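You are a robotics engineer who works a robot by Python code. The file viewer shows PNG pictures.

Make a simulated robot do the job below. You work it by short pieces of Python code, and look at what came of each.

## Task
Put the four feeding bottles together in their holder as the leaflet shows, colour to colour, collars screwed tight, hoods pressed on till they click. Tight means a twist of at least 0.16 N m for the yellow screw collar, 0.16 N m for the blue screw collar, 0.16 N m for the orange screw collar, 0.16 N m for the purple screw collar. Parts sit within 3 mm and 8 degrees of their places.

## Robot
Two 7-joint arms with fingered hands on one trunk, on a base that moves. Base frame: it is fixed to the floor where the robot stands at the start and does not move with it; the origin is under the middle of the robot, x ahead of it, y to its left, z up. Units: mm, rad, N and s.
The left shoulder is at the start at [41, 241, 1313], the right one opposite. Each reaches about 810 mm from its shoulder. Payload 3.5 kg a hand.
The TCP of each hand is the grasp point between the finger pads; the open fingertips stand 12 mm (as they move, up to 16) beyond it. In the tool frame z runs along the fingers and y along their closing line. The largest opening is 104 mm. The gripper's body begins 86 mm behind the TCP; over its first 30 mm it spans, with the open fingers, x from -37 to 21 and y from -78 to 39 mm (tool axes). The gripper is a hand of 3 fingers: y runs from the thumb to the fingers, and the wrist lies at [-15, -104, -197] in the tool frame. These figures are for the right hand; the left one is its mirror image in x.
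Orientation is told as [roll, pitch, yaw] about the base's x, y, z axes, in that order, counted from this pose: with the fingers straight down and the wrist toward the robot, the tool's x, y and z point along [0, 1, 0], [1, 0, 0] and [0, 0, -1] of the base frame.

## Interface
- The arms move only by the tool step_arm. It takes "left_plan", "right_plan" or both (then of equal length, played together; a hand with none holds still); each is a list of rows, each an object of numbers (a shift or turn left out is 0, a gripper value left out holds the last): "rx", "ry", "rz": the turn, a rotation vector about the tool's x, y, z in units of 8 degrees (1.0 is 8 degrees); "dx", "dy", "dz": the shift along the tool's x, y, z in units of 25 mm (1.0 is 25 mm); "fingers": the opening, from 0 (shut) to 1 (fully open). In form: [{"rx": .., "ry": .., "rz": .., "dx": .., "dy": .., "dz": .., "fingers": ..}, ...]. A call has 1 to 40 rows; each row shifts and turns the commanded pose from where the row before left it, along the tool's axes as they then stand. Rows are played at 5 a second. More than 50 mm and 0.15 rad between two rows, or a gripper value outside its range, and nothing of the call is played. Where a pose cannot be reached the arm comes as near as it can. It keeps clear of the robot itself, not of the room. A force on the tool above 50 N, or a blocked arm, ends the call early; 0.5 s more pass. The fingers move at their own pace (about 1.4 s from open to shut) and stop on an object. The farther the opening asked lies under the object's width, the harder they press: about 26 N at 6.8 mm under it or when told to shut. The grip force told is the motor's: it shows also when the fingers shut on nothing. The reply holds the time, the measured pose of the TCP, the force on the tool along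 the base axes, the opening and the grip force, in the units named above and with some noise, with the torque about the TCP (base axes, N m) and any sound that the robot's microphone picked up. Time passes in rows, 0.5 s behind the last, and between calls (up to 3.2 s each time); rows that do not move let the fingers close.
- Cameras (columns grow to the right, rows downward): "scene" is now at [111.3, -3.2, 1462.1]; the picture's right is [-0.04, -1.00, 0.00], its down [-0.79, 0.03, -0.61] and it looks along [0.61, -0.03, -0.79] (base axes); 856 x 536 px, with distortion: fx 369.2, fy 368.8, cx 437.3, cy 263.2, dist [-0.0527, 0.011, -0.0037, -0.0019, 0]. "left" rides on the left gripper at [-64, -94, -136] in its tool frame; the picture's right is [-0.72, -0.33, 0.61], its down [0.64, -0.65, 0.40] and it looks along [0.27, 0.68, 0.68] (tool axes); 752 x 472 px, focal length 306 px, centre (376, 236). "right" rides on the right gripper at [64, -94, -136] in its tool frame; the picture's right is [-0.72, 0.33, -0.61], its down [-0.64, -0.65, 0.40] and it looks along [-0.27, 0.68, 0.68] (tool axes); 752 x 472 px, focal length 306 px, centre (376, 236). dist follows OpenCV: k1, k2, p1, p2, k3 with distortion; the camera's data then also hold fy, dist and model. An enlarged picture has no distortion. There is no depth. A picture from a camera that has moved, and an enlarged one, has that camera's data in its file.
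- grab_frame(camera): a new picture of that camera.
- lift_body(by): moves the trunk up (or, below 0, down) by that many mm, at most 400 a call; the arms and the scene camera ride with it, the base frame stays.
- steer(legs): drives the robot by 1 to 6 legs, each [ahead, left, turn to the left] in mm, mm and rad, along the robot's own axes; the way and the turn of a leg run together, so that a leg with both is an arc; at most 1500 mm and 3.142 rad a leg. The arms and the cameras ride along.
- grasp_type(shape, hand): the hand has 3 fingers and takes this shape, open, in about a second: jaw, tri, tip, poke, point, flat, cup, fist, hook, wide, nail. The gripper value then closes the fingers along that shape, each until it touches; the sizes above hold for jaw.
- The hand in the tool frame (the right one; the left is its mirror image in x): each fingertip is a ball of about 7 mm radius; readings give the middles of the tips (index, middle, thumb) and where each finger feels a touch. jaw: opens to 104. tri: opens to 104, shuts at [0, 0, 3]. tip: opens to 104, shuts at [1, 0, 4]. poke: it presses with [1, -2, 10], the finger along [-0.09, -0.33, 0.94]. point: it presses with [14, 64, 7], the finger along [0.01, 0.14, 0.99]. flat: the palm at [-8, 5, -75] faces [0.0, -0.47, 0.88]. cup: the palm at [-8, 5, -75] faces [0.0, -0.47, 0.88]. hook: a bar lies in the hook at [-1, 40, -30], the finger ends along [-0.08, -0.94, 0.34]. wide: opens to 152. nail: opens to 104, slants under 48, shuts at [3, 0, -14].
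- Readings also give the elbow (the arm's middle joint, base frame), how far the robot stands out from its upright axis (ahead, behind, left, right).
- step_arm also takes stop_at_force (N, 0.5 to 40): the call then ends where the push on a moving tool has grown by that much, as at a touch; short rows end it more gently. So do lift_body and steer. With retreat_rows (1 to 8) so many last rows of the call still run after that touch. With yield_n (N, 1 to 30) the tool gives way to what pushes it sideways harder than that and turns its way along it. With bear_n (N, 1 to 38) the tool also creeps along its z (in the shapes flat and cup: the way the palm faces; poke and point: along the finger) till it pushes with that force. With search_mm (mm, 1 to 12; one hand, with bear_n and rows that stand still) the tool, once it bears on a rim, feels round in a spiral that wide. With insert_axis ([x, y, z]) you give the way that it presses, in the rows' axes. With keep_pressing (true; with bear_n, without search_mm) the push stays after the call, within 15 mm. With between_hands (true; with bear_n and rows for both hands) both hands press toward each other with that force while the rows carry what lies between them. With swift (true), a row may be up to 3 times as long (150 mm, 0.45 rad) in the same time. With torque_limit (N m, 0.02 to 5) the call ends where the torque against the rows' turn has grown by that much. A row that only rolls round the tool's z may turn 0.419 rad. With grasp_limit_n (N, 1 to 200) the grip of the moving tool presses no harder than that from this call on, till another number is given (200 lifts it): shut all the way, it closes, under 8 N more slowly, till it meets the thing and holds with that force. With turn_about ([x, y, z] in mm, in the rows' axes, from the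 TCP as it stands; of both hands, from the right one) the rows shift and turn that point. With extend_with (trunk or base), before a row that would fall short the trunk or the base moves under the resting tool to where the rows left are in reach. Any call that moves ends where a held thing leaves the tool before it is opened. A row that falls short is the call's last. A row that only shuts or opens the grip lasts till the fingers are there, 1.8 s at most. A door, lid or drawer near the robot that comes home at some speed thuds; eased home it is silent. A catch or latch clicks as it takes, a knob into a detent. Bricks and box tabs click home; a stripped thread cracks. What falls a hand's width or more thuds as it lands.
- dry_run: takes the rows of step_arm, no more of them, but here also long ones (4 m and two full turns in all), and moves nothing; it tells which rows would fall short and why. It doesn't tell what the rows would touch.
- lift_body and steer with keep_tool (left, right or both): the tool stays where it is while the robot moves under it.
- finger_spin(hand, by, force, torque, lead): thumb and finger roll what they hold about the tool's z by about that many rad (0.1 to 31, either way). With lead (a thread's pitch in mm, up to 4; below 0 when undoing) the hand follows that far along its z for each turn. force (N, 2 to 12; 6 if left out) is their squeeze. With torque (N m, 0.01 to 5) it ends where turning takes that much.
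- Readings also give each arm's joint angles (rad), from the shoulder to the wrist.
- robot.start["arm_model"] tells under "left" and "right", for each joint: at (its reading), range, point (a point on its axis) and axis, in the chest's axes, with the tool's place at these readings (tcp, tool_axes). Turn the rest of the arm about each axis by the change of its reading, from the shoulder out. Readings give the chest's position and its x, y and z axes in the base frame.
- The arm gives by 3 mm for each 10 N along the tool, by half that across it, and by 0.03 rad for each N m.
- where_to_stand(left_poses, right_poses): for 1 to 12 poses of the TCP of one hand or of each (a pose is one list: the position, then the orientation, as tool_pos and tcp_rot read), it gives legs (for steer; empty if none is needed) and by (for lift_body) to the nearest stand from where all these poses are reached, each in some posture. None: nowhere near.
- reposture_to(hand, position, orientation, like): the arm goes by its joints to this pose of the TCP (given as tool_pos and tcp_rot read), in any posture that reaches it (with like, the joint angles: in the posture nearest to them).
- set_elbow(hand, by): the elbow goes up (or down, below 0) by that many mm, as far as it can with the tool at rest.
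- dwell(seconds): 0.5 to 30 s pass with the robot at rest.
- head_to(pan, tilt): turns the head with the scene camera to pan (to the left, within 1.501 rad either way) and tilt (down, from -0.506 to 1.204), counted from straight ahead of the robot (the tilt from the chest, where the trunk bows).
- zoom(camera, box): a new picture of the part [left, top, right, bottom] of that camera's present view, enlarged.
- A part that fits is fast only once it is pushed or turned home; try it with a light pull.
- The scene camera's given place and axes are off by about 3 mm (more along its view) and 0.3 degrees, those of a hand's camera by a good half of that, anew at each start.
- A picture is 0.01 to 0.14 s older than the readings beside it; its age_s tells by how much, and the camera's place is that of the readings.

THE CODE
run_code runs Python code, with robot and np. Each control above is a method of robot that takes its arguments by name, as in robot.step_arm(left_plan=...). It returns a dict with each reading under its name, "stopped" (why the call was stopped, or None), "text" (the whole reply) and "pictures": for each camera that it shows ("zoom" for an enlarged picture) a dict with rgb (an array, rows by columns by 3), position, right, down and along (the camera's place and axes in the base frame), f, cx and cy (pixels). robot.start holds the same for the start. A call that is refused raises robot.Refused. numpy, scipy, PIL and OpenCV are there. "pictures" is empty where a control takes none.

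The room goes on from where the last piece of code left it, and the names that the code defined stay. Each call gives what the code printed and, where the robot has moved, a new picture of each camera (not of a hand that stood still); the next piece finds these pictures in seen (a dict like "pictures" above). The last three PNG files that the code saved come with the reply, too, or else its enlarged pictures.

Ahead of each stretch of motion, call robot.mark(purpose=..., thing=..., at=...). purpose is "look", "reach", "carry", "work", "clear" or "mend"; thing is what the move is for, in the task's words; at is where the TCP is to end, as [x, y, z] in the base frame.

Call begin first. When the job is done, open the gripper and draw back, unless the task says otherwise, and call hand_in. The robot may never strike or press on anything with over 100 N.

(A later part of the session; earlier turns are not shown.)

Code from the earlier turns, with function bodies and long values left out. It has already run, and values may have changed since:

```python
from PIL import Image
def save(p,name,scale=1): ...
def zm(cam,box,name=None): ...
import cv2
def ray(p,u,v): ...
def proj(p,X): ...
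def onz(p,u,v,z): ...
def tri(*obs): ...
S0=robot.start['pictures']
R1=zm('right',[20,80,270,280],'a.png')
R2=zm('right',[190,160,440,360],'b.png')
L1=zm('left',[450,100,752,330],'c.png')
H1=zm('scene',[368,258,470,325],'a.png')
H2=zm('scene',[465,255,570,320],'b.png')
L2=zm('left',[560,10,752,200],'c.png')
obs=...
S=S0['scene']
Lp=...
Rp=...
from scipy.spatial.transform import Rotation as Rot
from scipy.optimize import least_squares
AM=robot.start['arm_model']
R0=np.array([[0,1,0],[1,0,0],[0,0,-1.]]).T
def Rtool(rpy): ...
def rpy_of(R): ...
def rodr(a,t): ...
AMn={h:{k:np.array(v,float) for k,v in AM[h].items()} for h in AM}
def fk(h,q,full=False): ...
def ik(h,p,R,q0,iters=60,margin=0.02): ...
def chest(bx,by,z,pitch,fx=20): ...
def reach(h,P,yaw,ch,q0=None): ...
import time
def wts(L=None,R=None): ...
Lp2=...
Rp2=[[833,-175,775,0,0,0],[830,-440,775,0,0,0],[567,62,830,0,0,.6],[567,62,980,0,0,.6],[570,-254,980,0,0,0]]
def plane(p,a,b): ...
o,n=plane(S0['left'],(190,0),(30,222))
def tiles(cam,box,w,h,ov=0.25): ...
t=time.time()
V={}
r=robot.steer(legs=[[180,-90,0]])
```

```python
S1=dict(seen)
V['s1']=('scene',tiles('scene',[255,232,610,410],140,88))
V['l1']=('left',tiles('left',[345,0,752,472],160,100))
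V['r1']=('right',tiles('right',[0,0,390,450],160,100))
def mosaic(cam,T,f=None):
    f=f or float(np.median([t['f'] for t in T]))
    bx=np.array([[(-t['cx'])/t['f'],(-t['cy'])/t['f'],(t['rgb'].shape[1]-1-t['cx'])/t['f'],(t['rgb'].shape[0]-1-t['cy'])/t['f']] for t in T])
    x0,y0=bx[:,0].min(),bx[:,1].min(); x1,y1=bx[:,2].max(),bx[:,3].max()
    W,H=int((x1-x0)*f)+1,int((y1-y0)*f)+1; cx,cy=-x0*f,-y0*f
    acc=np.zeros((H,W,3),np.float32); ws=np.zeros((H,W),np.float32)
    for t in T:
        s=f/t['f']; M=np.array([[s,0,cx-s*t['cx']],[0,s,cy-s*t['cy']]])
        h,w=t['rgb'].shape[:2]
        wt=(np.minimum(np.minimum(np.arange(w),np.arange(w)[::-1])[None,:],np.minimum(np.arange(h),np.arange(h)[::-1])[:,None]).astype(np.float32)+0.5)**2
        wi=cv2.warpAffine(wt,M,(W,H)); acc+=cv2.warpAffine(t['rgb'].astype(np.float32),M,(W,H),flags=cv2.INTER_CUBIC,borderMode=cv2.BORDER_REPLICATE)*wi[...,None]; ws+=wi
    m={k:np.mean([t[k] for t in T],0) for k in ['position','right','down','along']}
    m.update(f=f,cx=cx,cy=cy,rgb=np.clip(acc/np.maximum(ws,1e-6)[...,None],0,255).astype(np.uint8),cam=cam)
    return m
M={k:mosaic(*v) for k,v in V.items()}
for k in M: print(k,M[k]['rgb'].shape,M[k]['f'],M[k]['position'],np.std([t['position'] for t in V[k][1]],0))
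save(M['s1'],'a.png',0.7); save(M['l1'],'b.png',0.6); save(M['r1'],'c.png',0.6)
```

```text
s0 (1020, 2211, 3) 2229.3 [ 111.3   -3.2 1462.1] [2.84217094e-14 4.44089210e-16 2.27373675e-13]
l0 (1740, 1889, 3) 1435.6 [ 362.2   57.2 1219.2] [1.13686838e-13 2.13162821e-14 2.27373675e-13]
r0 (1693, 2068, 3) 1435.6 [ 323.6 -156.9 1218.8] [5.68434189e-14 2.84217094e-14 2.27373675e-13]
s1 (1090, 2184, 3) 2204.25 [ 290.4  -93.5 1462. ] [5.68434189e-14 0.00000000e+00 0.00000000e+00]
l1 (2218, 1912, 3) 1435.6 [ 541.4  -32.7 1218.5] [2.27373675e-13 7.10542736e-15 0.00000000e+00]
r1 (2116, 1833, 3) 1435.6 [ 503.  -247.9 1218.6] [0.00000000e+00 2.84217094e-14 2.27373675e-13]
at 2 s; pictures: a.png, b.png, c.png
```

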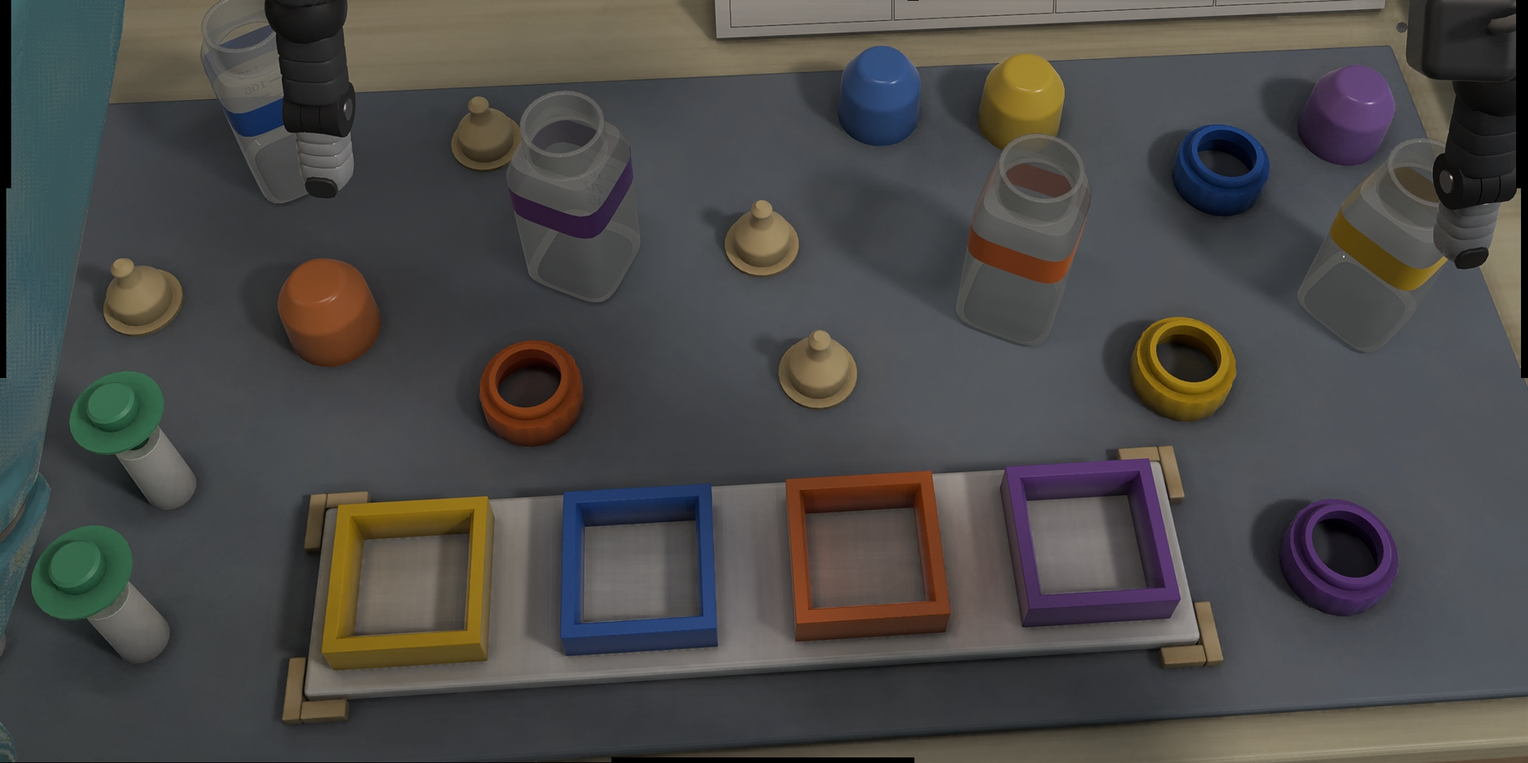

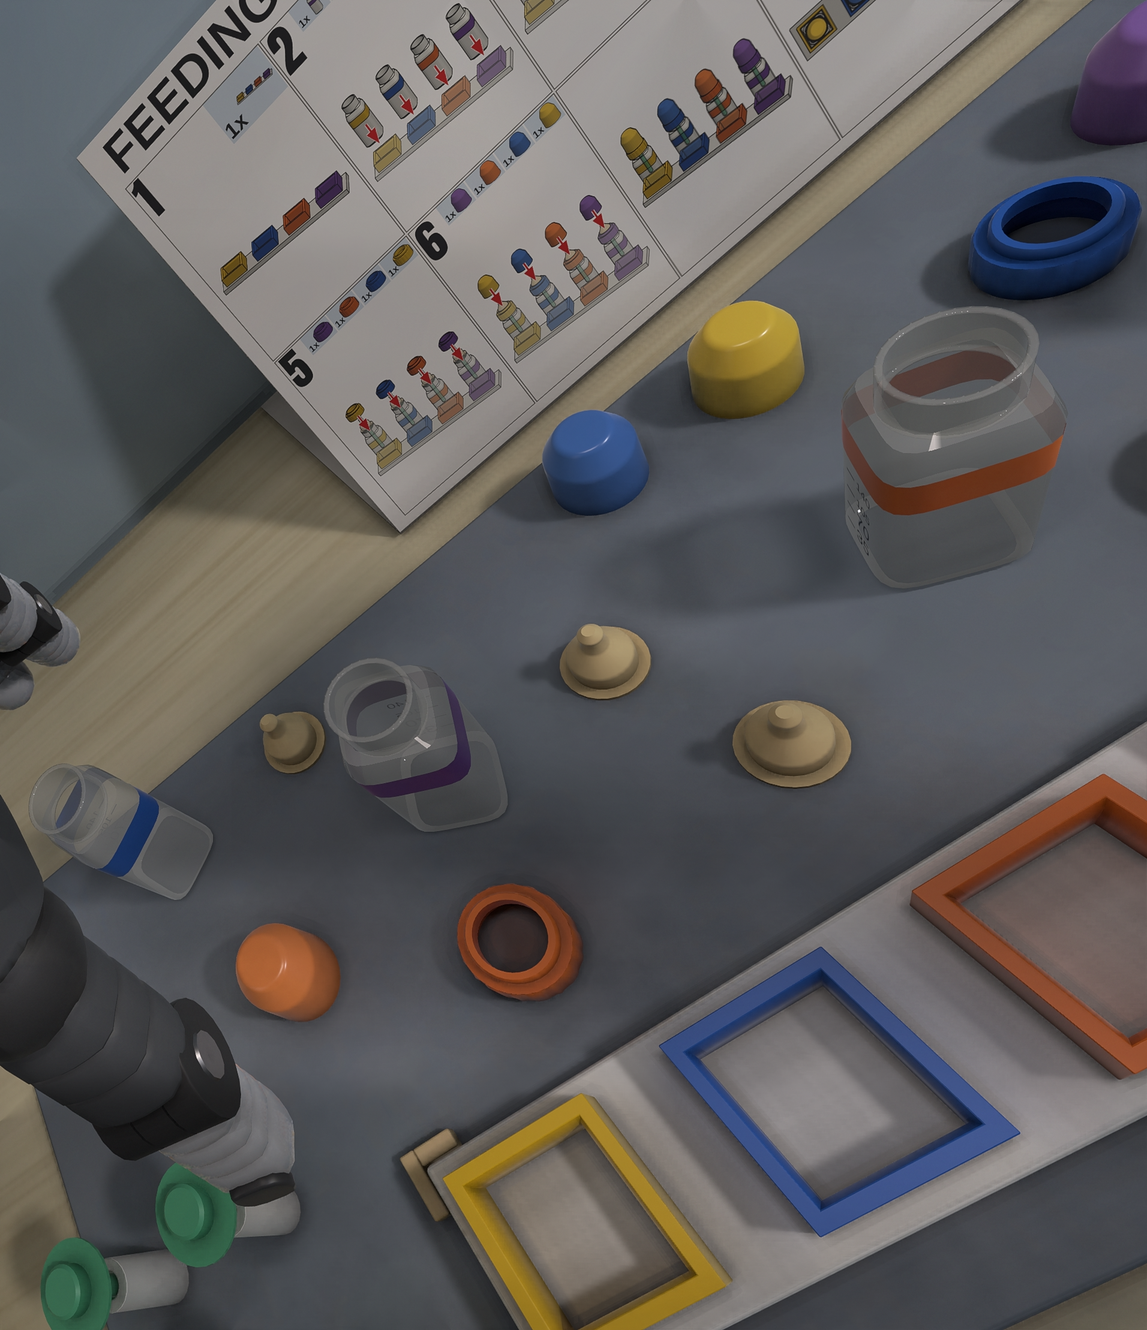

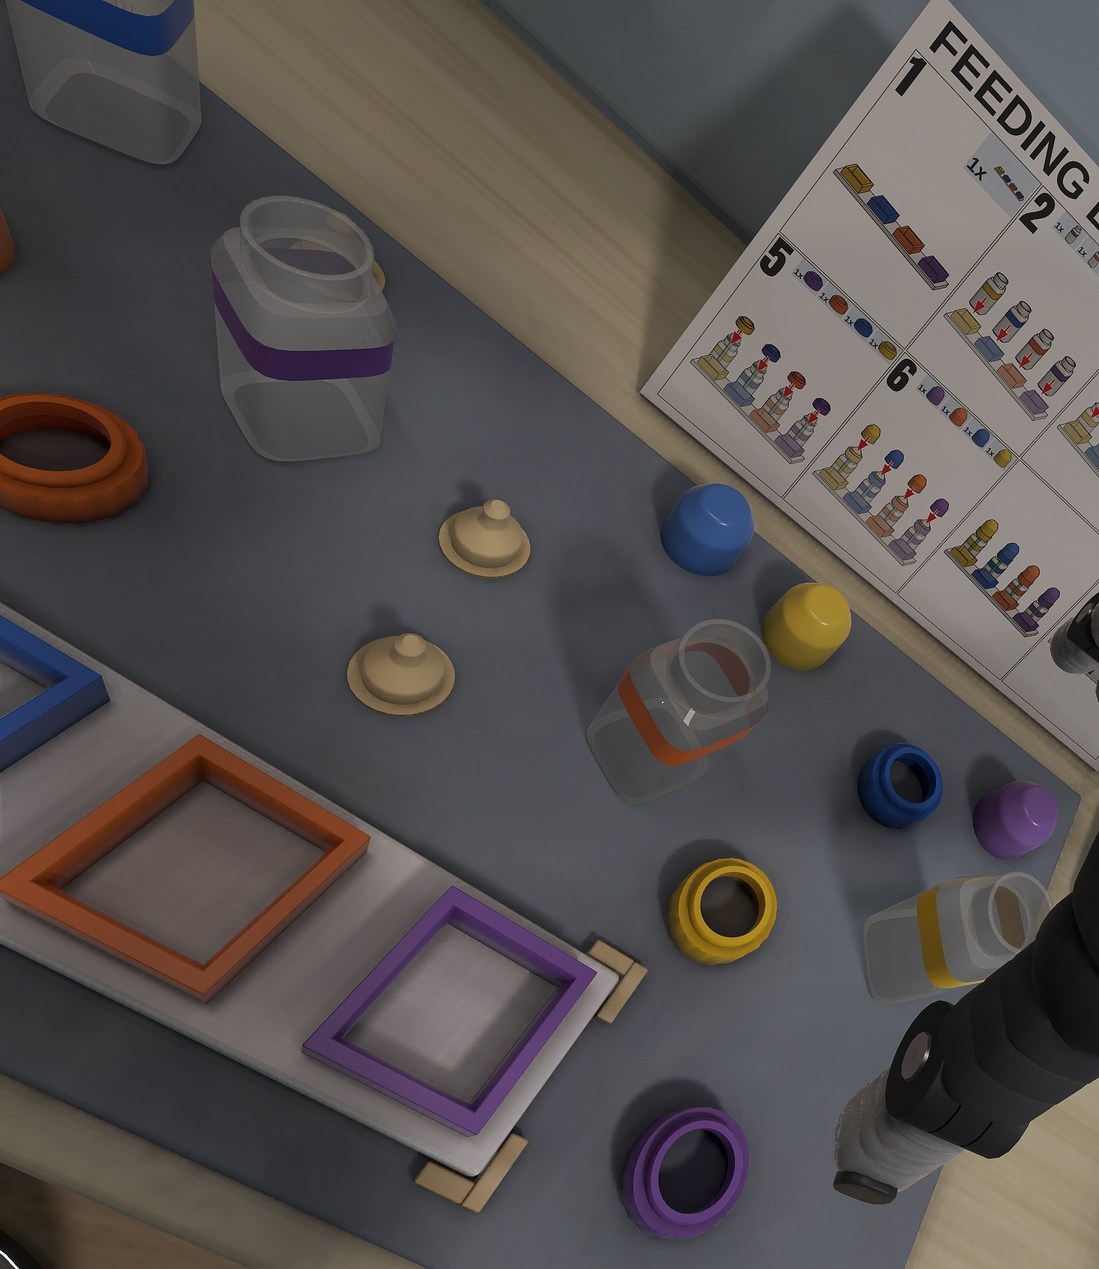

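```python
from scipy.ndimage import map_coordinates, gaussian_filter, gaussian_filter1d
from PIL import ImageDraw
CAL={c:np.zeros(6) for c in ['scene','left','right']}
def cor(p,cal=None,cam=None):
    c=(cal or CAL)[cam or p['cam']]
    A=np.array([p['right'],p['down'],p['along']],float).T
    u,_,vt=np.linalg.svd(A); A=u@vt
    A2=A@Rot.from_rotvec(np.radians(c[3:])).as_matrix()
    q=dict(p); q['position']=np.array(p['position'])+A@c[:3]; q['right'],q['down'],q['along']=A2.T
    return q
def rays(p,uv):
    uv=np.atleast_2d(uv)
    d=np.outer((uv[:,0]-p['cx'])/p['f'],p['right'])+np.outer((uv[:,1]-p['cy'])/p['f'],p['down'])+p['along']
    return p['position'],d
def hitz(p,uv,z):
    o,d=rays(p,uv); return o+d*((z-o[2])/d[:,2])[:,None]
def smooth(p):
    if 'sm' not in p: p['sm']=cv2.GaussianBlur(p['rgb'].astype(np.float32),(0,0),0.9)
    return p['sm']
def findedge(p,pc,X,T,win,thr=3.0):
    # X 3D points, T tangents; returns subpixel edge points
    a=proj(pc,X); b=proj(pc,X+T*0.5); t=b-a; t/=np.linalg.norm(t,axis=1)[:,None]; n=np.stack([-t[:,1],t[:,0]],1)
    s=np.arange(-win,win+.01,0.5); im=smooth(p); H,W=im.shape[:2]
    pr=0
    for o in (-1.5,0,1.5):
        P=a[:,None,:]+n[:,None,:]*s[None,:,None]+t[:,None,:]*o
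        pr=pr+np.stack([map_coordinates(im[...,c],[P[...,1],P[...,0]],order=1,mode='nearest') for c in range(3)],-1)/3
    g=np.linalg.norm(np.gradient(pr,0.5,axis=1),axis=2)
    k=np.clip(g.argmax(1),1,len(s)-2); i=np.arange(len(k))
    g0,g1,g2=g[i,k-1],g[i,k],g[i,k+1]; den=g0-2*g1+g2
    off=np.clip(np.where(den<0,0.5*(g0-g2)/np.minimum(den,-1e-6),0),-1,1)
    uv=a+n*(s[k]+off*0.5)[:,None]
    ok=(g1>thr)&(k>1)&(k<len(s)-2)&(a[:,0]>win+12)&(a[:,1]>win+12)&(a[:,0]<W-win-12)&(a[:,1]<H-win-12)
    return uv,ok
def R2d(a): return np.array([[np.cos(a),-np.sin(a)],[np.sin(a),np.cos(a)]])
# holder: x,y (yellow), yaw, pitch, a, b, ztop, zfloor
HP=np.array([568,62,0.012,105,35,29,779,757.])
def pocket(i,hp=None):
    hp=HP if hp is None else hp
    return hp[:2]+R2d(hp[2])@np.array([0,-hp[3]*i])
def holder_meas(p,pc,hp,win):
    out=[]
    for i in range(4):
        c=pocket(i,hp)
        for side in range(4):
            nrm=R2d(hp[2]+side*np.pi/2)[:,0]; tg=R2d(hp[2]+side*np.pi/2)[:,1]
            v=pc['position'][:2]-(c+nrm*hp[4]); facing=v@nrm/(pc['position'][2]-hp[6])
            todo=[]
            if facing<-0.03: todo.append((4,6))      # outer top edge, far side: silhouette
            if facing>0.03: todo.append((5,6))       # inner top edge, near side: silhouette against the floor
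            if facing>0.15: todo.append((4,7))       # outer foot
            if facing<-0.15: todo.append((5,7))      # inner foot
            for ri,zi in todo:
                s=np.linspace(-14,14,7) if (ri,zi)!=(4,6) and (ri,zi)!=(4,7) else np.linspace(-28,28,9)
                X=np.c_[c+nrm*hp[ri]+np.outer(s,tg),np.full(len(s),hp[zi])]
                uv,ok=findedge(p,pc,X,np.tile(np.r_[tg,0],(len(s),1)),win)
                for u in uv[ok]: out.append((u[0],u[1],i,side,ri,zi))
    return np.array(out)
def holder_res(pc,E,hp):
    zi=E[:,5].astype(int); ri=E[:,4].astype(int)
    X=hitz(pc,E[:,:2],hp[zi]); c=hp[:2]+np.outer(E[:,2],R2d(hp[2])@np.array([0,-hp[3]]))
    an=hp[2]+E[:,3]*np.pi/2
    return (X[:,0]-c[:,0])*np.cos(an)+(X[:,1]-c[:,1])*np.sin(an)-hp[ri]
SIG={'scene':np.array([2.2,2.2,4,.25,.25,.25]),'left':np.array([1.3,1.3,2.2,.15,.15,.15]),'right':np.array([1.3,1.3,2.2,.15,.15,.15])}
cams=['scene','left','right']
def unpack(x): return {c:x[6*i:6*i+6] for i,c in enumerate(cams)}
# start from hand-picked corners
for p,c in [(H1,'scene'),(H2,'scene'),(R1,'right'),(R2,'right'),(L1,'left'),(L2,'left')]: p['cam']=c
def f0(x):
    cal=unpack(x); hp=x[18:]; r=[]
    for k,o in obs.items():
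        if k=='pNR': o=o[:1]
        i='ybop'.index(k[0]); d=np.array([1 if k[1]=='F' else -1,1 if k[2]=='L' else -1])*hp[4]
        X=np.r_[pocket(i,hp)+R2d(hp[2])@d,hp[6]]
        for p,u,v in o: r+=list((proj(cor(p,cal),X)[0]-[u,v])/1.5)
    return np.r_[r,np.concatenate([cal[c]/SIG[c] for c in cams]),(hp[[5,7]]-HP[[5,7]])]
s=least_squares(f0,np.r_[np.zeros(18),HP],loss='soft_l1'); CAL=unpack(s.x.copy()); HP=s.x[18:].copy()
print(CAL,HP.round(3),np.abs(s.fun).mean())
for win in (8,5,3):
    EH={k:holder_meas(M[k],cor(M[k]),HP,win) for k in M}
    def f1(x):
        cal=unpack(x); hp=x[18:]
        return np.r_[np.concatenate([holder_res(cor(M[k],cal),EH[k],hp)/0.3 for k in M]),np.concatenate([cal[c]/SIG[c] for c in cams])]
    s=least_squares(f1,np.r_[np.concatenate([CAL[c] for c in cams]),HP],loss='soft_l1',x_scale='jac'); CAL=unpack(s.x.copy()); HP=s.x[18:].copy()
    print(win,HP.round(3),{k:(len(EH[k]),np.median(np.abs(holder_res(cor(M[k]),EH[k],HP))).round(2)) for k in M})
print({c:CAL[c].round(2) for c in cams})
print(np.sqrt(np.diag(np.linalg.inv(s.jac.T@s.jac))).round(2))
```

```text
{'scene': array([ 0.474738  , -0.12599609, -1.02129138, -0.08864609,  0.22371691,
       -0.22761634]), 'left': array([ 0.65404731,  0.45123016,  1.58693889, -0.05285801,  0.01663656,
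        0.19432536]), 'right': array([ 0.39243656, -0.59661065, -1.37476936,  0.1002801 , -0.02753179,
        0.05294242])} [5.65388e+02 6.21750e+01 2.10000e-02 1.05125e+02 3.45930e+01 2.90000e+01
 7.80848e+02 7.57000e+02] 0.5497505486548206
8 [5.65632e+02 6.00810e+01 2.00000e-02 1.05141e+02 3.46760e+01 2.80070e+01
 7.82272e+02 7.57492e+02] {'s0': (217, np.float64(0.35)), 'l0': (202, np.float64(0.28)), 'r0': (242, np.float64(0.32)), 's1': (217, np.float64(0.34)), 'l1': (38, np.float64(0.06)), 'r1': (83, np.float64(0.46))}
5 [5.64914e+02 6.01850e+01 2.10000e-02 1.05152e+02 3.47260e+01 2.78700e+01
 7.82279e+02 7.57701e+02] {'s0': (209, np.float64(0.29)), 'l0': (213, np.float64(0.33)), 'r0': (242, np.float64(0.3)), 's1': (217, np.float64(0.34)), 'l1': (83, np.float64(0.1)), 'r1': (82, np.float64(0.3))}
3 [5.65748e+02 5.99310e+01 2.00000e-02 1.05107e+02 3.47130e+01 2.75050e+01
 7.82838e+02 7.58557e+02] {'s0': (203, np.float64(0.22)), 'l0': (170, np.float64(0.12)), 'r0': (204, np.float64(0.14)), 's1': (209, np.float64(0.23)), 'l1': (73, np.float64(0.08)), 'r1': (71, np.float64(0.1))}
{'scene': array([-0.34, -5.4 , -1.56, -0.36,  0.44, -0.25]), 'left': array([ 4.18, -1.1 ,  0.31, -0.15, -0.1 , -0.05]), 'right': array([-2.68, -0.47, -5.42,  0.02,  0.69,  0.11])}
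[1.42 1.66 2.07 0.05 0.04 0.02 1.6  1.6  1.91 0.06 0.07 0.03 1.67 1.29
 2.06 0.05 0.06 0.04 1.66 1.44 0.   0.04 0.03 0.04 1.99 1.99]
at 2 s; pictures: none, as the robot has not moved
```

```python
s=least_squares(f0,np.r_[np.zeros(18),[568,62,0.012,105,35,28,779,757.]],loss='soft_l1'); CAL=unpack(s.x.copy()); HP=s.x[18:].copy(); HP[5]=28; HP[7]=757
def draw(p,curves,name=None,box=None,scale=1,col=(255,0,255)):
    im=p['rgb']; x0=y0=0
    if box is not None:
        x0,y0,x1,y1=[int(v) for v in box]; im=np.array(Image.fromarray(im).crop((x0,y0,x1,y1)))
    im=cv2.resize(im,None,fx=scale,fy=scale,interpolation=cv2.INTER_CUBIC if scale>1 else cv2.INTER_AREA).copy()
    for C in curves:
        C=np.atleast_2d(C)
        if np.any((C-p['position'])@p['along']<5): continue
        uv=(proj(p,C)-[x0,y0]+0.5)*scale-0.5
        if np.abs(uv).max()>1e5: continue
        if len(uv)==1: cv2.circle(im,tuple(np.round(uv[0]).astype(int)),2,col,-1)
        else: cv2.polylines(im,[np.round(uv*16).astype(np.int32)],False,col,1,cv2.LINE_AA,4)
    if name: Image.fromarray(im).save(name)
    return im
def square(c,a,yaw,z): return np.c_[c+(np.array([[1,1],[1,-1],[-1,-1],[-1,1],[1,1]])*a)@R2d(yaw).T,np.full(5,z)]
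def holder_curves(hp=None):
    hp=HP if hp is None else hp
    return [square(pocket(i,hp),hp[k],hp[2],hp[z]) for i in range(4) for k,z in [(4,6),(5,6),(5,7)]]
draw(cor(M['s1']),holder_curves(),'a.png',box=[400,600,1800,1050]); draw(cor(M['l1']),holder_curves(),'b.png',box=[650,1250,1912,2218],scale=.7); draw(cor(M['r1']),holder_curves(),'c.png',box=[0,1000,1100,2000],scale=.7)
```

```text
at 2 s; pictures: a.png, b.png, c.png
```

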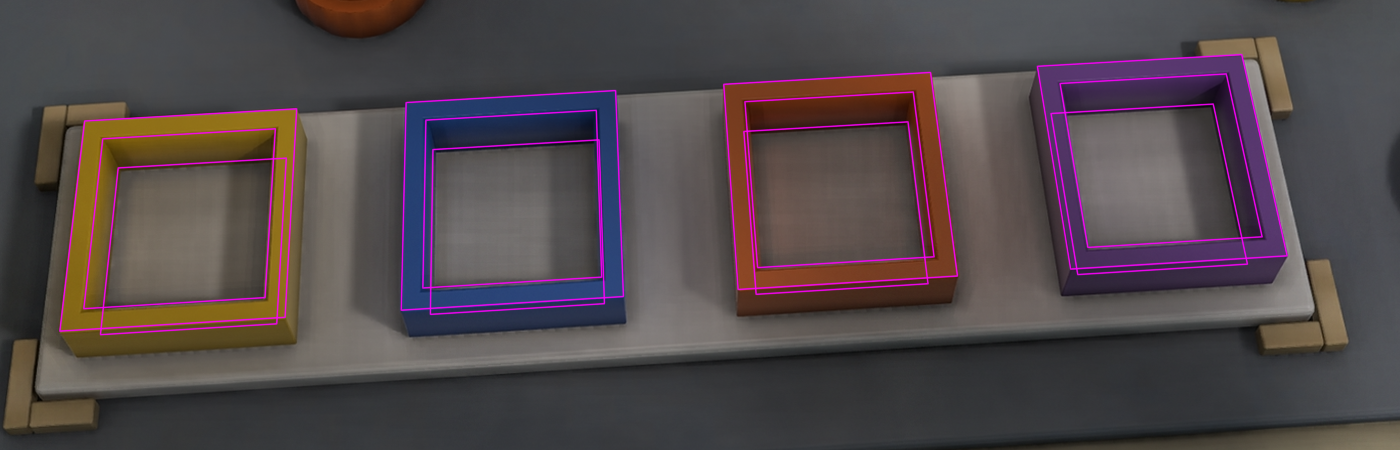

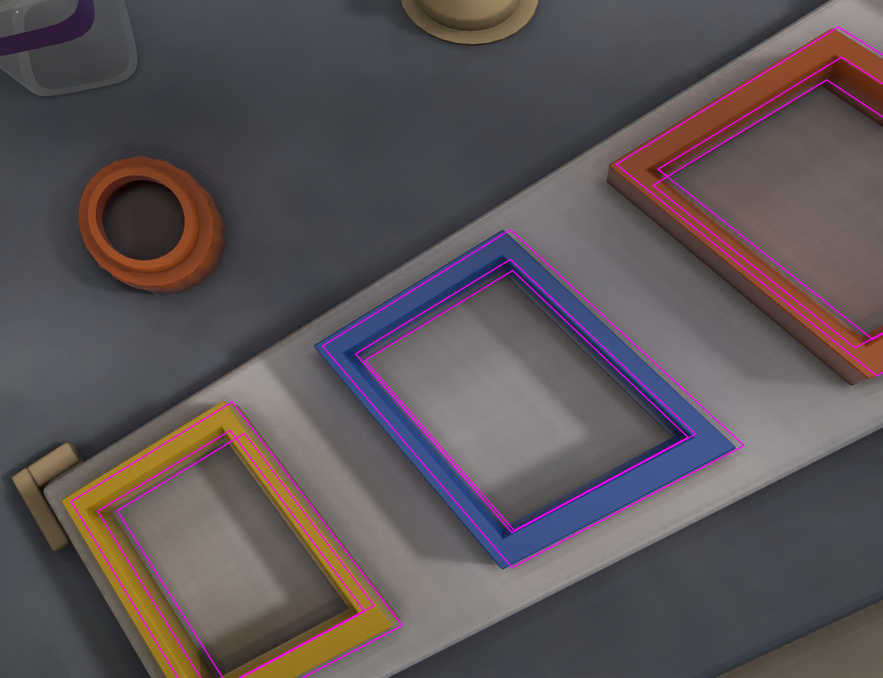

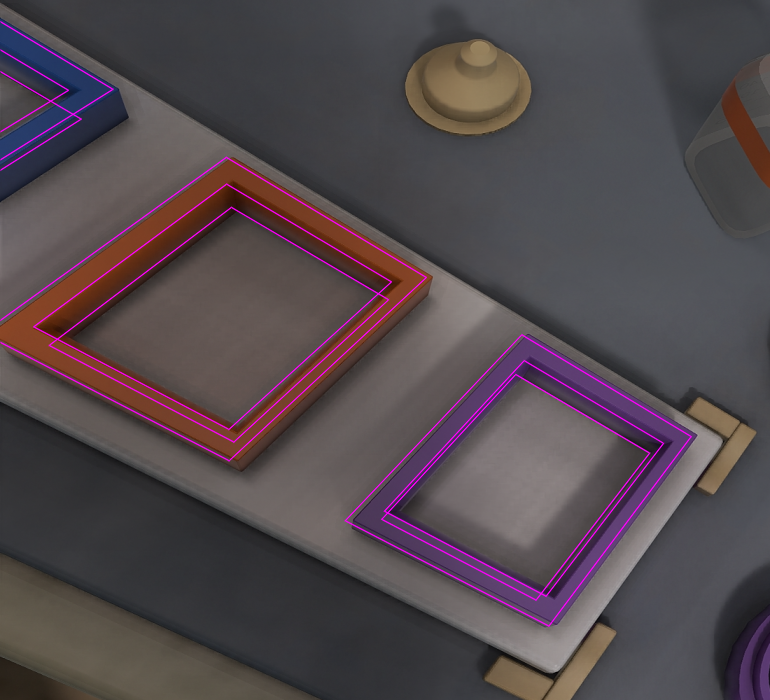

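```python
Z0=749.
OBJ={'teatA':[737,226],'teatB':[838,51],'teatC':[760,-106],'teatD':[678,-132],
'colO':[668,15],'colY':[662,-315],'colP':None,'colB':None,'hoodO':[713,121],'hoodB':None,'hoodY':None,'hoodP':None,
'ventFR':[633,194],'ventFL':[637,272],'ventNR':[554,192],'ventNL':[557,272]}
ps=cor(M['s1'])
for k,(u,v,z) in {'teatA':(122,266,35),'teatB':(478,103,35),'teatC':(762,207,35),'teatD':(820,338,35),'colO':(531,375,24),'colY':(1189,351,24),'colP':(1345,541,24),'colB':(1227,153,24),'hoodO':(315,280,46),'hoodB':(882,64,46),'hoodY':(1027,70,46),'hoodP':(1362,85,46),'ventFR':(111,404,84),'ventNR':(75,566,84)}.items():
    OBJ[k]=hitz(ps,[u/.7,v/.7],Z0+z)[0,:2]; print(k,OBJ[k].round(1))
def upright(p,X,size=70,px=300):
    # virtual camera at the same place, looking at X, z up
    o=p['position']; a=np.array(X,float)-o; D=np.linalg.norm(a); a/=D
    r=np.cross(a,[0,0,1.]); r/=np.linalg.norm(r); d=np.cross(a,r); f=px*D/size
    K=np.array([[f,0,px/2],[0,f,px/2],[0,0,1]]); Kp=np.array([[p['f'],0,p['cx']],[0,p['f'],p['cy']],[0,0,1]])
    Hm=Kp@np.array([p['right'],p['down'],p['along']])@np.array([r,d,a]).T@np.linalg.inv(K)
    im=cv2.warpPerspective(p['rgb'],Hm,(px,px),flags=cv2.INTER_CUBIC|cv2.WARP_INVERSE_MAP)
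    return dict(rgb=im,position=o,right=r,down=d,along=a,f=f,cx=px/2,cy=px/2)
def sheet(ims,n,name):
    ims=list(ims)
    while len(ims)%n: ims.append(np.zeros_like(ims[0]))
    Image.fromarray(np.vstack([np.hstack(ims[i:i+n]) for i in range(0,len(ims),n)])).save(name)
L=[]
for k,v,z,sz in [('teatA','r0',15,60),('teatC','l0',15,60),('teatD','l1',15,60),('colY','l0',12,70),('colB','l1',12,70),('colO','l1',12,70),('hoodY','l0',22,70),('hoodO','r0',22,70),('ventFR','r0',65,60),('ventNR','r0',65,60),('ventFL','l1',65,60),('ventFR','r0',45,110)]:
    L.append(upright(cor(M[v]),[*OBJ[k],Z0+z],sz,360)['rgb'])
sheet(L,4,'a.png')
```

```text
teatA [734.4 225.9]
teatB [835.5  50.2]
teatC [ 758.4 -106.6]
teatD [ 677.4 -133. ]
colO [668.3  12.6]
colY [ 668.6 -320.7]
colP [ 565.3 -373.3]
colB [ 792.3 -367.4]
hoodO [714.9 121.5]
hoodB [ 846.  -177.5]
hoodY [ 838.5 -258.7]
hoodP [ 820.4 -444.6]
ventFR [628.2 191.9]
ventNR [552.3 190.3]
at 2 s; pictures: a.png
```

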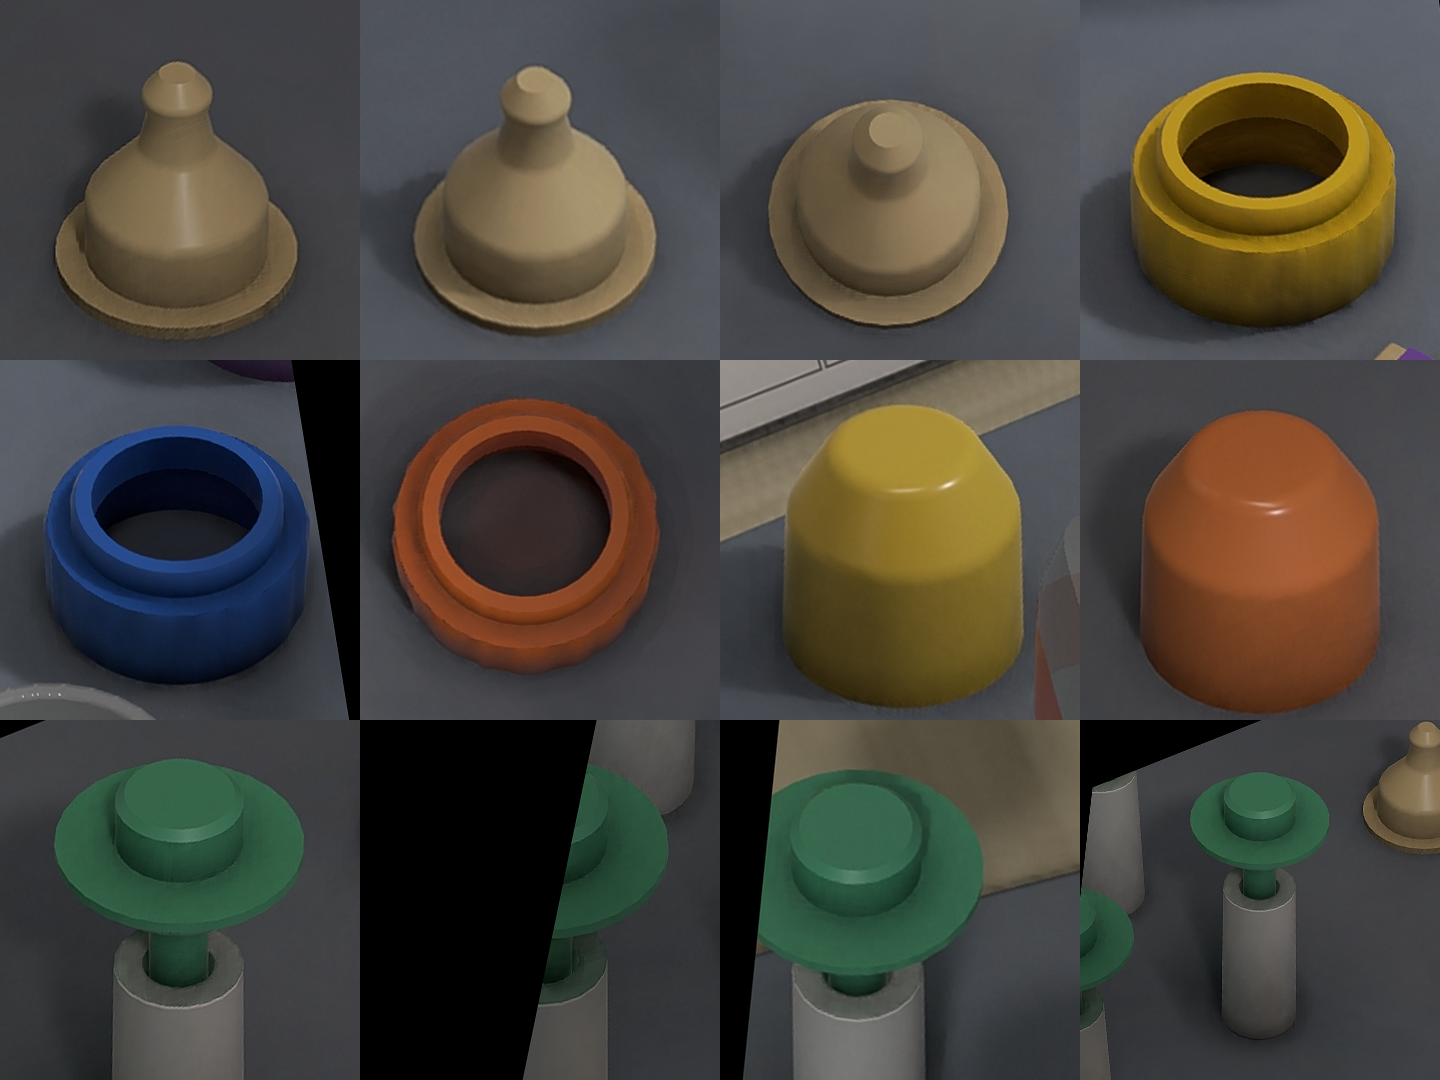

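```python
PROF={'teat':np.array([[20,0],[20,2],[15.2,2.05],[15.2,13],[6.5,23],[5,29],[5.8,33],[3,37.]]),
'col':np.array([[25.4,0],[25.4,20],[20.5,20.05],[20.5,25.5],[19.3,27.]]),
'hood':np.array([[23.3,0],[23,33],[14.5,48.]]),
'vent':np.array([[20.5,72],[20.5,74.5],[10.5,74.55],[10.5,83],[9.3,84.5]])}
def typ(k):
    for t in PROF:
        if k.startswith(t): return t
def silres(pc,uv,c,z0,prof,tilt=None):
    o,d=rays(pc,uv); best=np.full(len(d),1e9)
    sl=d[:,:2]/d[:,2:3]
    if tilt is not None: sl=sl-tilt
    a0=o[:2]-c+ (d[:,:2]/d[:,2:3])*(z0-o[2])
    for (r0,h0),(r1,h1) in zip(prof[:-1],prof[1:]):
        a=a0+sl*h0; b=sl*(h1-h0); dr=r1-r0
        bb=(b*b).sum(1)+1e-12; ab=(a*b).sum(1); pp=np.sqrt(np.maximum((a*a).sum(1)-ab*ab/bb,0))
        k=np.clip(dr/np.sqrt(bb),-0.999999,0.999999)
        t=np.clip(-ab/bb+pp*k/np.sqrt(1-k*k)/np.sqrt(bb),0,1)
        best=np.minimum(best,np.linalg.norm(a+b*t[:,None],axis=1)-(r0+dr*t))
    return best
def circ(c,r,z,n=64):
    a=np.linspace(0,2*np.pi,n+1); return np.c_[c[0]+r*np.cos(a),c[1]+r*np.sin(a),np.full(n+1,z)]
def silpts(pc,c,z0,prof,n=70):
    C=[proj(pc,circ(c,r,z0+h)) for r,h in prof]; A=np.vstack(C); o=np.floor(A.min(0))-5; S_=3
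    W,H=((A.max(0)-o+5)*S_).astype(int)
    if W*H>4e7: return np.zeros((0,2)),np.zeros((0,2))
    m=np.zeros((H,W),np.uint8)
    for a,b in zip(C[:-1],C[1:]):
        cv2.fillConvexPoly(m,cv2.convexHull(np.round((np.vstack([a,b])-o)*S_).astype(np.int32)),255)
    ct=max(cv2.findContours(m,cv2.RETR_EXTERNAL,cv2.CHAIN_APPROX_NONE)[0],key=len)[:,0,:].astype(float)
    ct=gaussian_filter1d(ct,5,axis=0,mode='wrap'); t=np.roll(ct,-3,0)-np.roll(ct,3,0); t/=np.linalg.norm(t,axis=1)[:,None]
    i=np.linspace(0,len(ct),n,endpoint=False).astype(int); P=ct[i]/S_+o; N=np.stack([-t[i,1],t[i,0]],1)
    if ((P-P.mean(0))*N).sum()<0: N=-N
    return P,N
COL={'teat':(165,140,95),'vent':(50,125,80),'O':(170,75,30),'Y':(170,135,25),'B':(35,80,160),'P':(110,55,145)}
def colof(k): return np.array(COL[typ(k)] if typ(k) in('teat','vent') else COL[k[-1]],float)
def coledge(p,P,N,col,win):
    im=smooth(p); H,W=im.shape[:2]; s=np.arange(-win-4,win+4.01,0.5)
    Q=P[:,None,:]+N[:,None,:]*s[None,:,None]
    pr=np.stack([map_coordinates(im[...,c],[Q[...,1],Q[...,0]],order=1,mode='constant') for c in range(3)],-1)
    cd=col-col.mean(); sc0=np.linalg.norm(cd)/(col.mean()+8); cd/=np.linalg.norm(cd)
    ch=pr-pr.mean(2,keepdims=True); al=ch@cd; pe=np.linalg.norm(ch-al[...,None]*cd,axis=2)
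    sc=(al-pe)/(pr.mean(2)+8)/sc0
    step=sc[:,:-12]-sc[:,12:]; step=np.pad(step,((0,0),(6,6)))
    step=np.where(np.abs(s)[None]<=win,step*(np.roll(sc,6,1)>0.5),0)
    gs=-np.gradient(sc,axis=1)
    k0=(step+2*gs*(step>0.3)).argmax(1); i=np.arange(len(P)); ok=step[i,k0]>0.45
    g=np.linalg.norm(np.gradient(pr,0.5,axis=1),axis=2)
    w=np.where(np.abs(np.arange(len(s))[None]-k0[:,None])<=4,g,0)**4
    so=(w*s).sum(1)/(w.sum(1)+1e-9)
    ok&=(pr.max(2).min(1)>3)&(np.abs(so)<win)
    return (P+N*so[:,None]),ok
VN={k:np.zeros(6) for k in M}   # per-view error, camera frame
def corv(k,cal=None,vn=None):
    cal=cal or CAL; c=M[k]['cam']; return cor(M[k],{c:cal[c]+(vn or VN).get(k,0)})
def obj_meas(views,names,winmm):
    E={}
    for v in views:
        pc=corv(v)
        for k in names:
            X=np.r_[OBJ[k],Z0+PROF[typ(k)][:,1].mean()]
            if (X-pc['position'])@pc['along']<30: continue
            u=proj(pc,X)[0]; H,W=pc['rgb'].shape[:2]
            if not(-50<u[0]<W+50 and -50<u[1]<H+50): continue
            P,N=silpts(pc,np.array(OBJ[k]),Z0,PROF[typ(k)])
            if len(P)==0: continue
            win=max(3,winmm*pc['f']/((X-pc['position'])@pc['along']))
            uv,ok=coledge(M[v],P,N,colof(k),win)
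            if typ(k)=='vent':  # leave out the place of the stem
                ok&=np.linalg.norm(P-proj(pc,[*OBJ[k],Z0+55])[0],axis=1)>11*pc['f']/((X-pc['position'])@pc['along'])
            if ok.sum()>20: E[v,k]=uv[ok]
    return E
names=list(OBJ)
FREE={'teat':[(0,[0,1]),(1,[1]),(0,[2,3]),(1,[3]),(0,[4]),(1,[4]),(0,[6]),(1,[6]),(1,[7]),(0,[5])],'col':[(0,[0,1]),(1,[1,2]),(0,[2,3,4]),(1,[3,4])],'hood':[(0,[0]),(0,[1]),(1,[1]),(0,[2]),(1,[2])],'vent':[(0,[0,1]),(1,[0,1,2,3,4]),(1,[3,4])]}
nP=sum(len(v) for v in FREE.values())
def applyprof(d):
    out={};i=0
    for t,fr in FREE.items():
        P=PROF[t].copy()
        for col,rows in fr: P[rows,col]+=d[i]; i+=1
        if t=='teat': P[2,1]=P[1,1]+.05
        out[t]=P
    return out
def BA(views,EH,EO,svn=(0.5,0.05),it=25):
    global CAL,HP,Z0,PROF
    nv=len(views)
    x0=np.r_[np.concatenate([CAL[c] for c in cams]),HP,Z0,np.concatenate([OBJ[k] for k in names]),np.zeros(nP),np.concatenate([VN[v] for v in views])]
    def un(x):
        i=27+2*len(names)
        return unpack(x),x[18:26],x[26],dict(zip(names,x[27:i].reshape(-1,2))),applyprof(x[i:i+nP]),x[i:i+nP],dict(zip(views,x[i+nP:].reshape(-1,6)))
    sv=np.repeat(svn,3)
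    def f(x):
        cal,hp,z0,ob,pr,dp,vn=un(x); pcs={v:corv(v,cal,vn) for v in views}
        r=[holder_res(pcs[v],EH[v],hp) for v in views if len(EH.get(v,[]))]+[silres(pcs[v],uv,ob[k],z0,pr[typ(k)]) for (v,k),uv in EO.items()]
        r=np.concatenate(r)/0.3; r=np.sign(r)*np.sqrt(np.log1p(r*r))*0.5
        return np.r_[r,np.concatenate([cal[c]/SIG[c] for c in cams]),dp/2,np.concatenate([vn[v]/sv for v in views]),(x[27:27+2*len(names)]-x0[27:27+2*len(names)])/50]
    s=least_squares(f,x0,x_scale='jac',max_nfev=it)
    cal,hp,z0,ob,pr,dp,vn=un(s.x.copy()); CAL=cal;HP=hp;Z0=z0;OBJ.update(ob);PROF=pr;VN.update(vn)
    return s
views=list(M)
t=time.time()
for wp,wm in [(12,5),(7,2.5),(4,1.5)]:
    EH={v:holder_meas(M[v],corv(v),HP,wp) for v in views}; EO=obj_meas(views,names,wm)
    s=BA(views,EH,EO,svn=(1.0,0.1),it=12)
    print(wp,time.time()-t,HP.round(3),Z0,len(EO))
    print({v:(len(EH[v]),float(np.median(np.abs(holder_res(corv(v),EH[v],HP))).round(2)),float(np.median(np.abs(np.concatenate([silres(corv(v),uv,OBJ[k],Z0,PROF[typ(k)]) for (vv,k),uv in EO.items() if vv==v]))).round(2))) for v in views})
print({c:CAL[c].round(2) for c in cams}); print({c:VN[c].round(2) for c in views})
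for k in names: print(k,OBJ[k].round(1),[v for v,kk in EO if kk==k])
for k in PROF: print(k,PROF[k].round(1).tolist())
```

```text
12 64.6697301864624 [5.65336e+02 6.04800e+01 2.10000e-02 1.04604e+02 3.45880e+01 2.70100e+01
 7.85191e+02 7.61501e+02] 750.0802833637515 76
{'s0': (212, 0.09, 0.09), 'l0': (208, 0.07, 0.09), 'r0': (231, 0.1, 0.09), 's1': (215, 0.08, 0.08), 'l1': (76, 0.07, 0.08), 'r1': (92, 0.16, 0.07)}
7 122.04750990867615 [5.65595e+02 6.07910e+01 2.10000e-02 1.04810e+02 3.46590e+01 2.70570e+01
 7.84265e+02 7.60519e+02] 748.9558973041368 76
{'s0': (210, 0.11, 0.09), 'l0': (209, 0.07, 0.08), 'r0': (238, 0.09, 0.09), 's1': (217, 0.08, 0.09), 'l1': (76, 0.08, 0.08), 'r1': (98, 0.14, 0.08)}
4 152.00138449668884 [5.65926e+02 6.09360e+01 2.10000e-02 1.04915e+02 3.46920e+01 2.70200e+01
 7.83848e+02 7.60087e+02] 748.4767850361104 75
{'s0': (169, 0.06, 0.09), 'l0': (178, 0.03, 0.08), 'r0': (202, 0.05, 0.09), 's1': (194, 0.06, 0.09), 'l1': (80, 0.09, 0.08), 'r1': (97, 0.12, 0.09)}
{'scene': array([-0.2 , -1.92, -1.42, -0.08,  0.32, -0.22]), 'left': array([ 1.76,  0.15,  1.41, -0.05,  0.03, -0.1 ]), 'right': array([-0.16, -0.95, -2.82,  0.04,  0.17,  0.12])}
{'s0': array([ 0.18, -0.02, -0.11,  0.01,  0.02, -0.01]), 'l0': array([ 0.67,  0.09,  0.3 ,  0.01, -0.02, -0.01]), 'r0': array([ 0.52, -0.15, -0.07,  0.05,  0.05,  0.01]), 's1': array([-0.22, -0.38,  0.02, -0.02,  0.03, -0.02]), 'l1': array([ 0.37, -0.  , -0.01, -0.03,  0.03, -0.03]), 'r1': array([-0.61, -0.42, -0.52, -0.04,  0.02,  0.04])}
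teatA [735.8 225.2] ['s0', 'l0', 'r0', 's1']
teatB [836.6  49.2] ['s0', 'l0', 'r0', 's1', 'l1']
teatC [ 759.6 -107.4] ['s0', 'l0', 'r0', 's1', 'l1', 'r1']
teatD [ 678.6 -133.7] ['s0', 'l0', 'r0', 's1', 'l1', 'r1']
colO [668.3  13. ] ['s0', 'l0', 'r0', 's1', 'l1', 'r1']
colY [ 668.8 -321.6] ['s0', 'l0', 'r0', 's1', 'r1']
colP [ 565.3 -375.7] ['s0', 'r0', 's1', 'r1']
colB [ 794. -369.] ['s0', 'l0', 'r0', 's1', 'l1', 'r1']
hoodO [717.  120.8] ['s0', 'l0', 'r0', 's1', 'l1']
hoodB [ 849.6 -179.3] ['s0', 'l0', 'r0', 's1', 'l1', 'r1']
hoodY [ 840.6 -261.2] ['s0', 'l0', 'r0', 's1', 'l1', 'r1']
hoodP [ 824.9 -448.2] ['s1', 'r1']
ventFR [628.3 189.8] ['s0', 'l0', 'r0', 's1', 'l1']
ventFL [626.7 264.6] ['s0', 'l0', 'l1']
ventNR [553.4 188.2] ['s0', 'l0', 'r0', 's1']
ventNL [551.8 263.1] ['s0', 'l0']
teat [[20.2, 0.0], [20.2, 2.6], [15.0, 2.7], [15.0, 14.0], [7.5, 23.7], [5.0, 29.0], [5.7, 35.7], [3.0, 39.6]]
col [[25.2, 0.0], [25.2, 19.3], [21.0, 19.3], [21.0, 23.9], [19.8, 25.4]]
hood [[23.9, 0.0], [22.6, 30.8], [14.7, 44.3]]
vent [[20.2, 79.4], [20.2, 81.9], [10.5, 81.9], [10.5, 89.9], [9.3, 91.4]]
at 2 s; pictures: none, as the robot has not moved
```

```python
BOT={}
for k,o in {'P':[('s1',563,124),('l1',368,699),('r1',306,237)],'O':[('s1',1042,167),('l1',956,354),('r1',725,661)],'B':[('s1',241,28),('l1',57,799)],'Y':[('s1',1428,170),('r1',1018,914)]}.items():
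    X,e=tri(*[(corv(v),u/(.7 if v=='s1' else .6),w/(.7 if v=='s1' else .6)) for v,u,w in o]); print(k,X,e); BOT[k]=np.r_[X[:2],0]
L=[]
for k,v in [('P','r0'),('P','l0'),('P','s0'),('P','l1'),('O','l0'),('O','s0'),('B','r0'),('B','l1'),('Y','s1'),('Y','r1'),('O','l1'),('O','r1')]:
    L.append(upright(corv(v),[*BOT[k][:2],Z0+60],140,400)['rgb'])
sheet(L,4,'a.png')
```

```text
P [752.9 -11.  871.7] [0.2, 0.4, 0.3]
O [ 718.  -240.   871.2] [0.3, 0.2, 0.6]
B [836.2 162.  856.1] [1.1, 1.1]
Y [ 690.7 -409.5  897.7] [0.4, 0.4]
at 2 s; pictures: a.png
```

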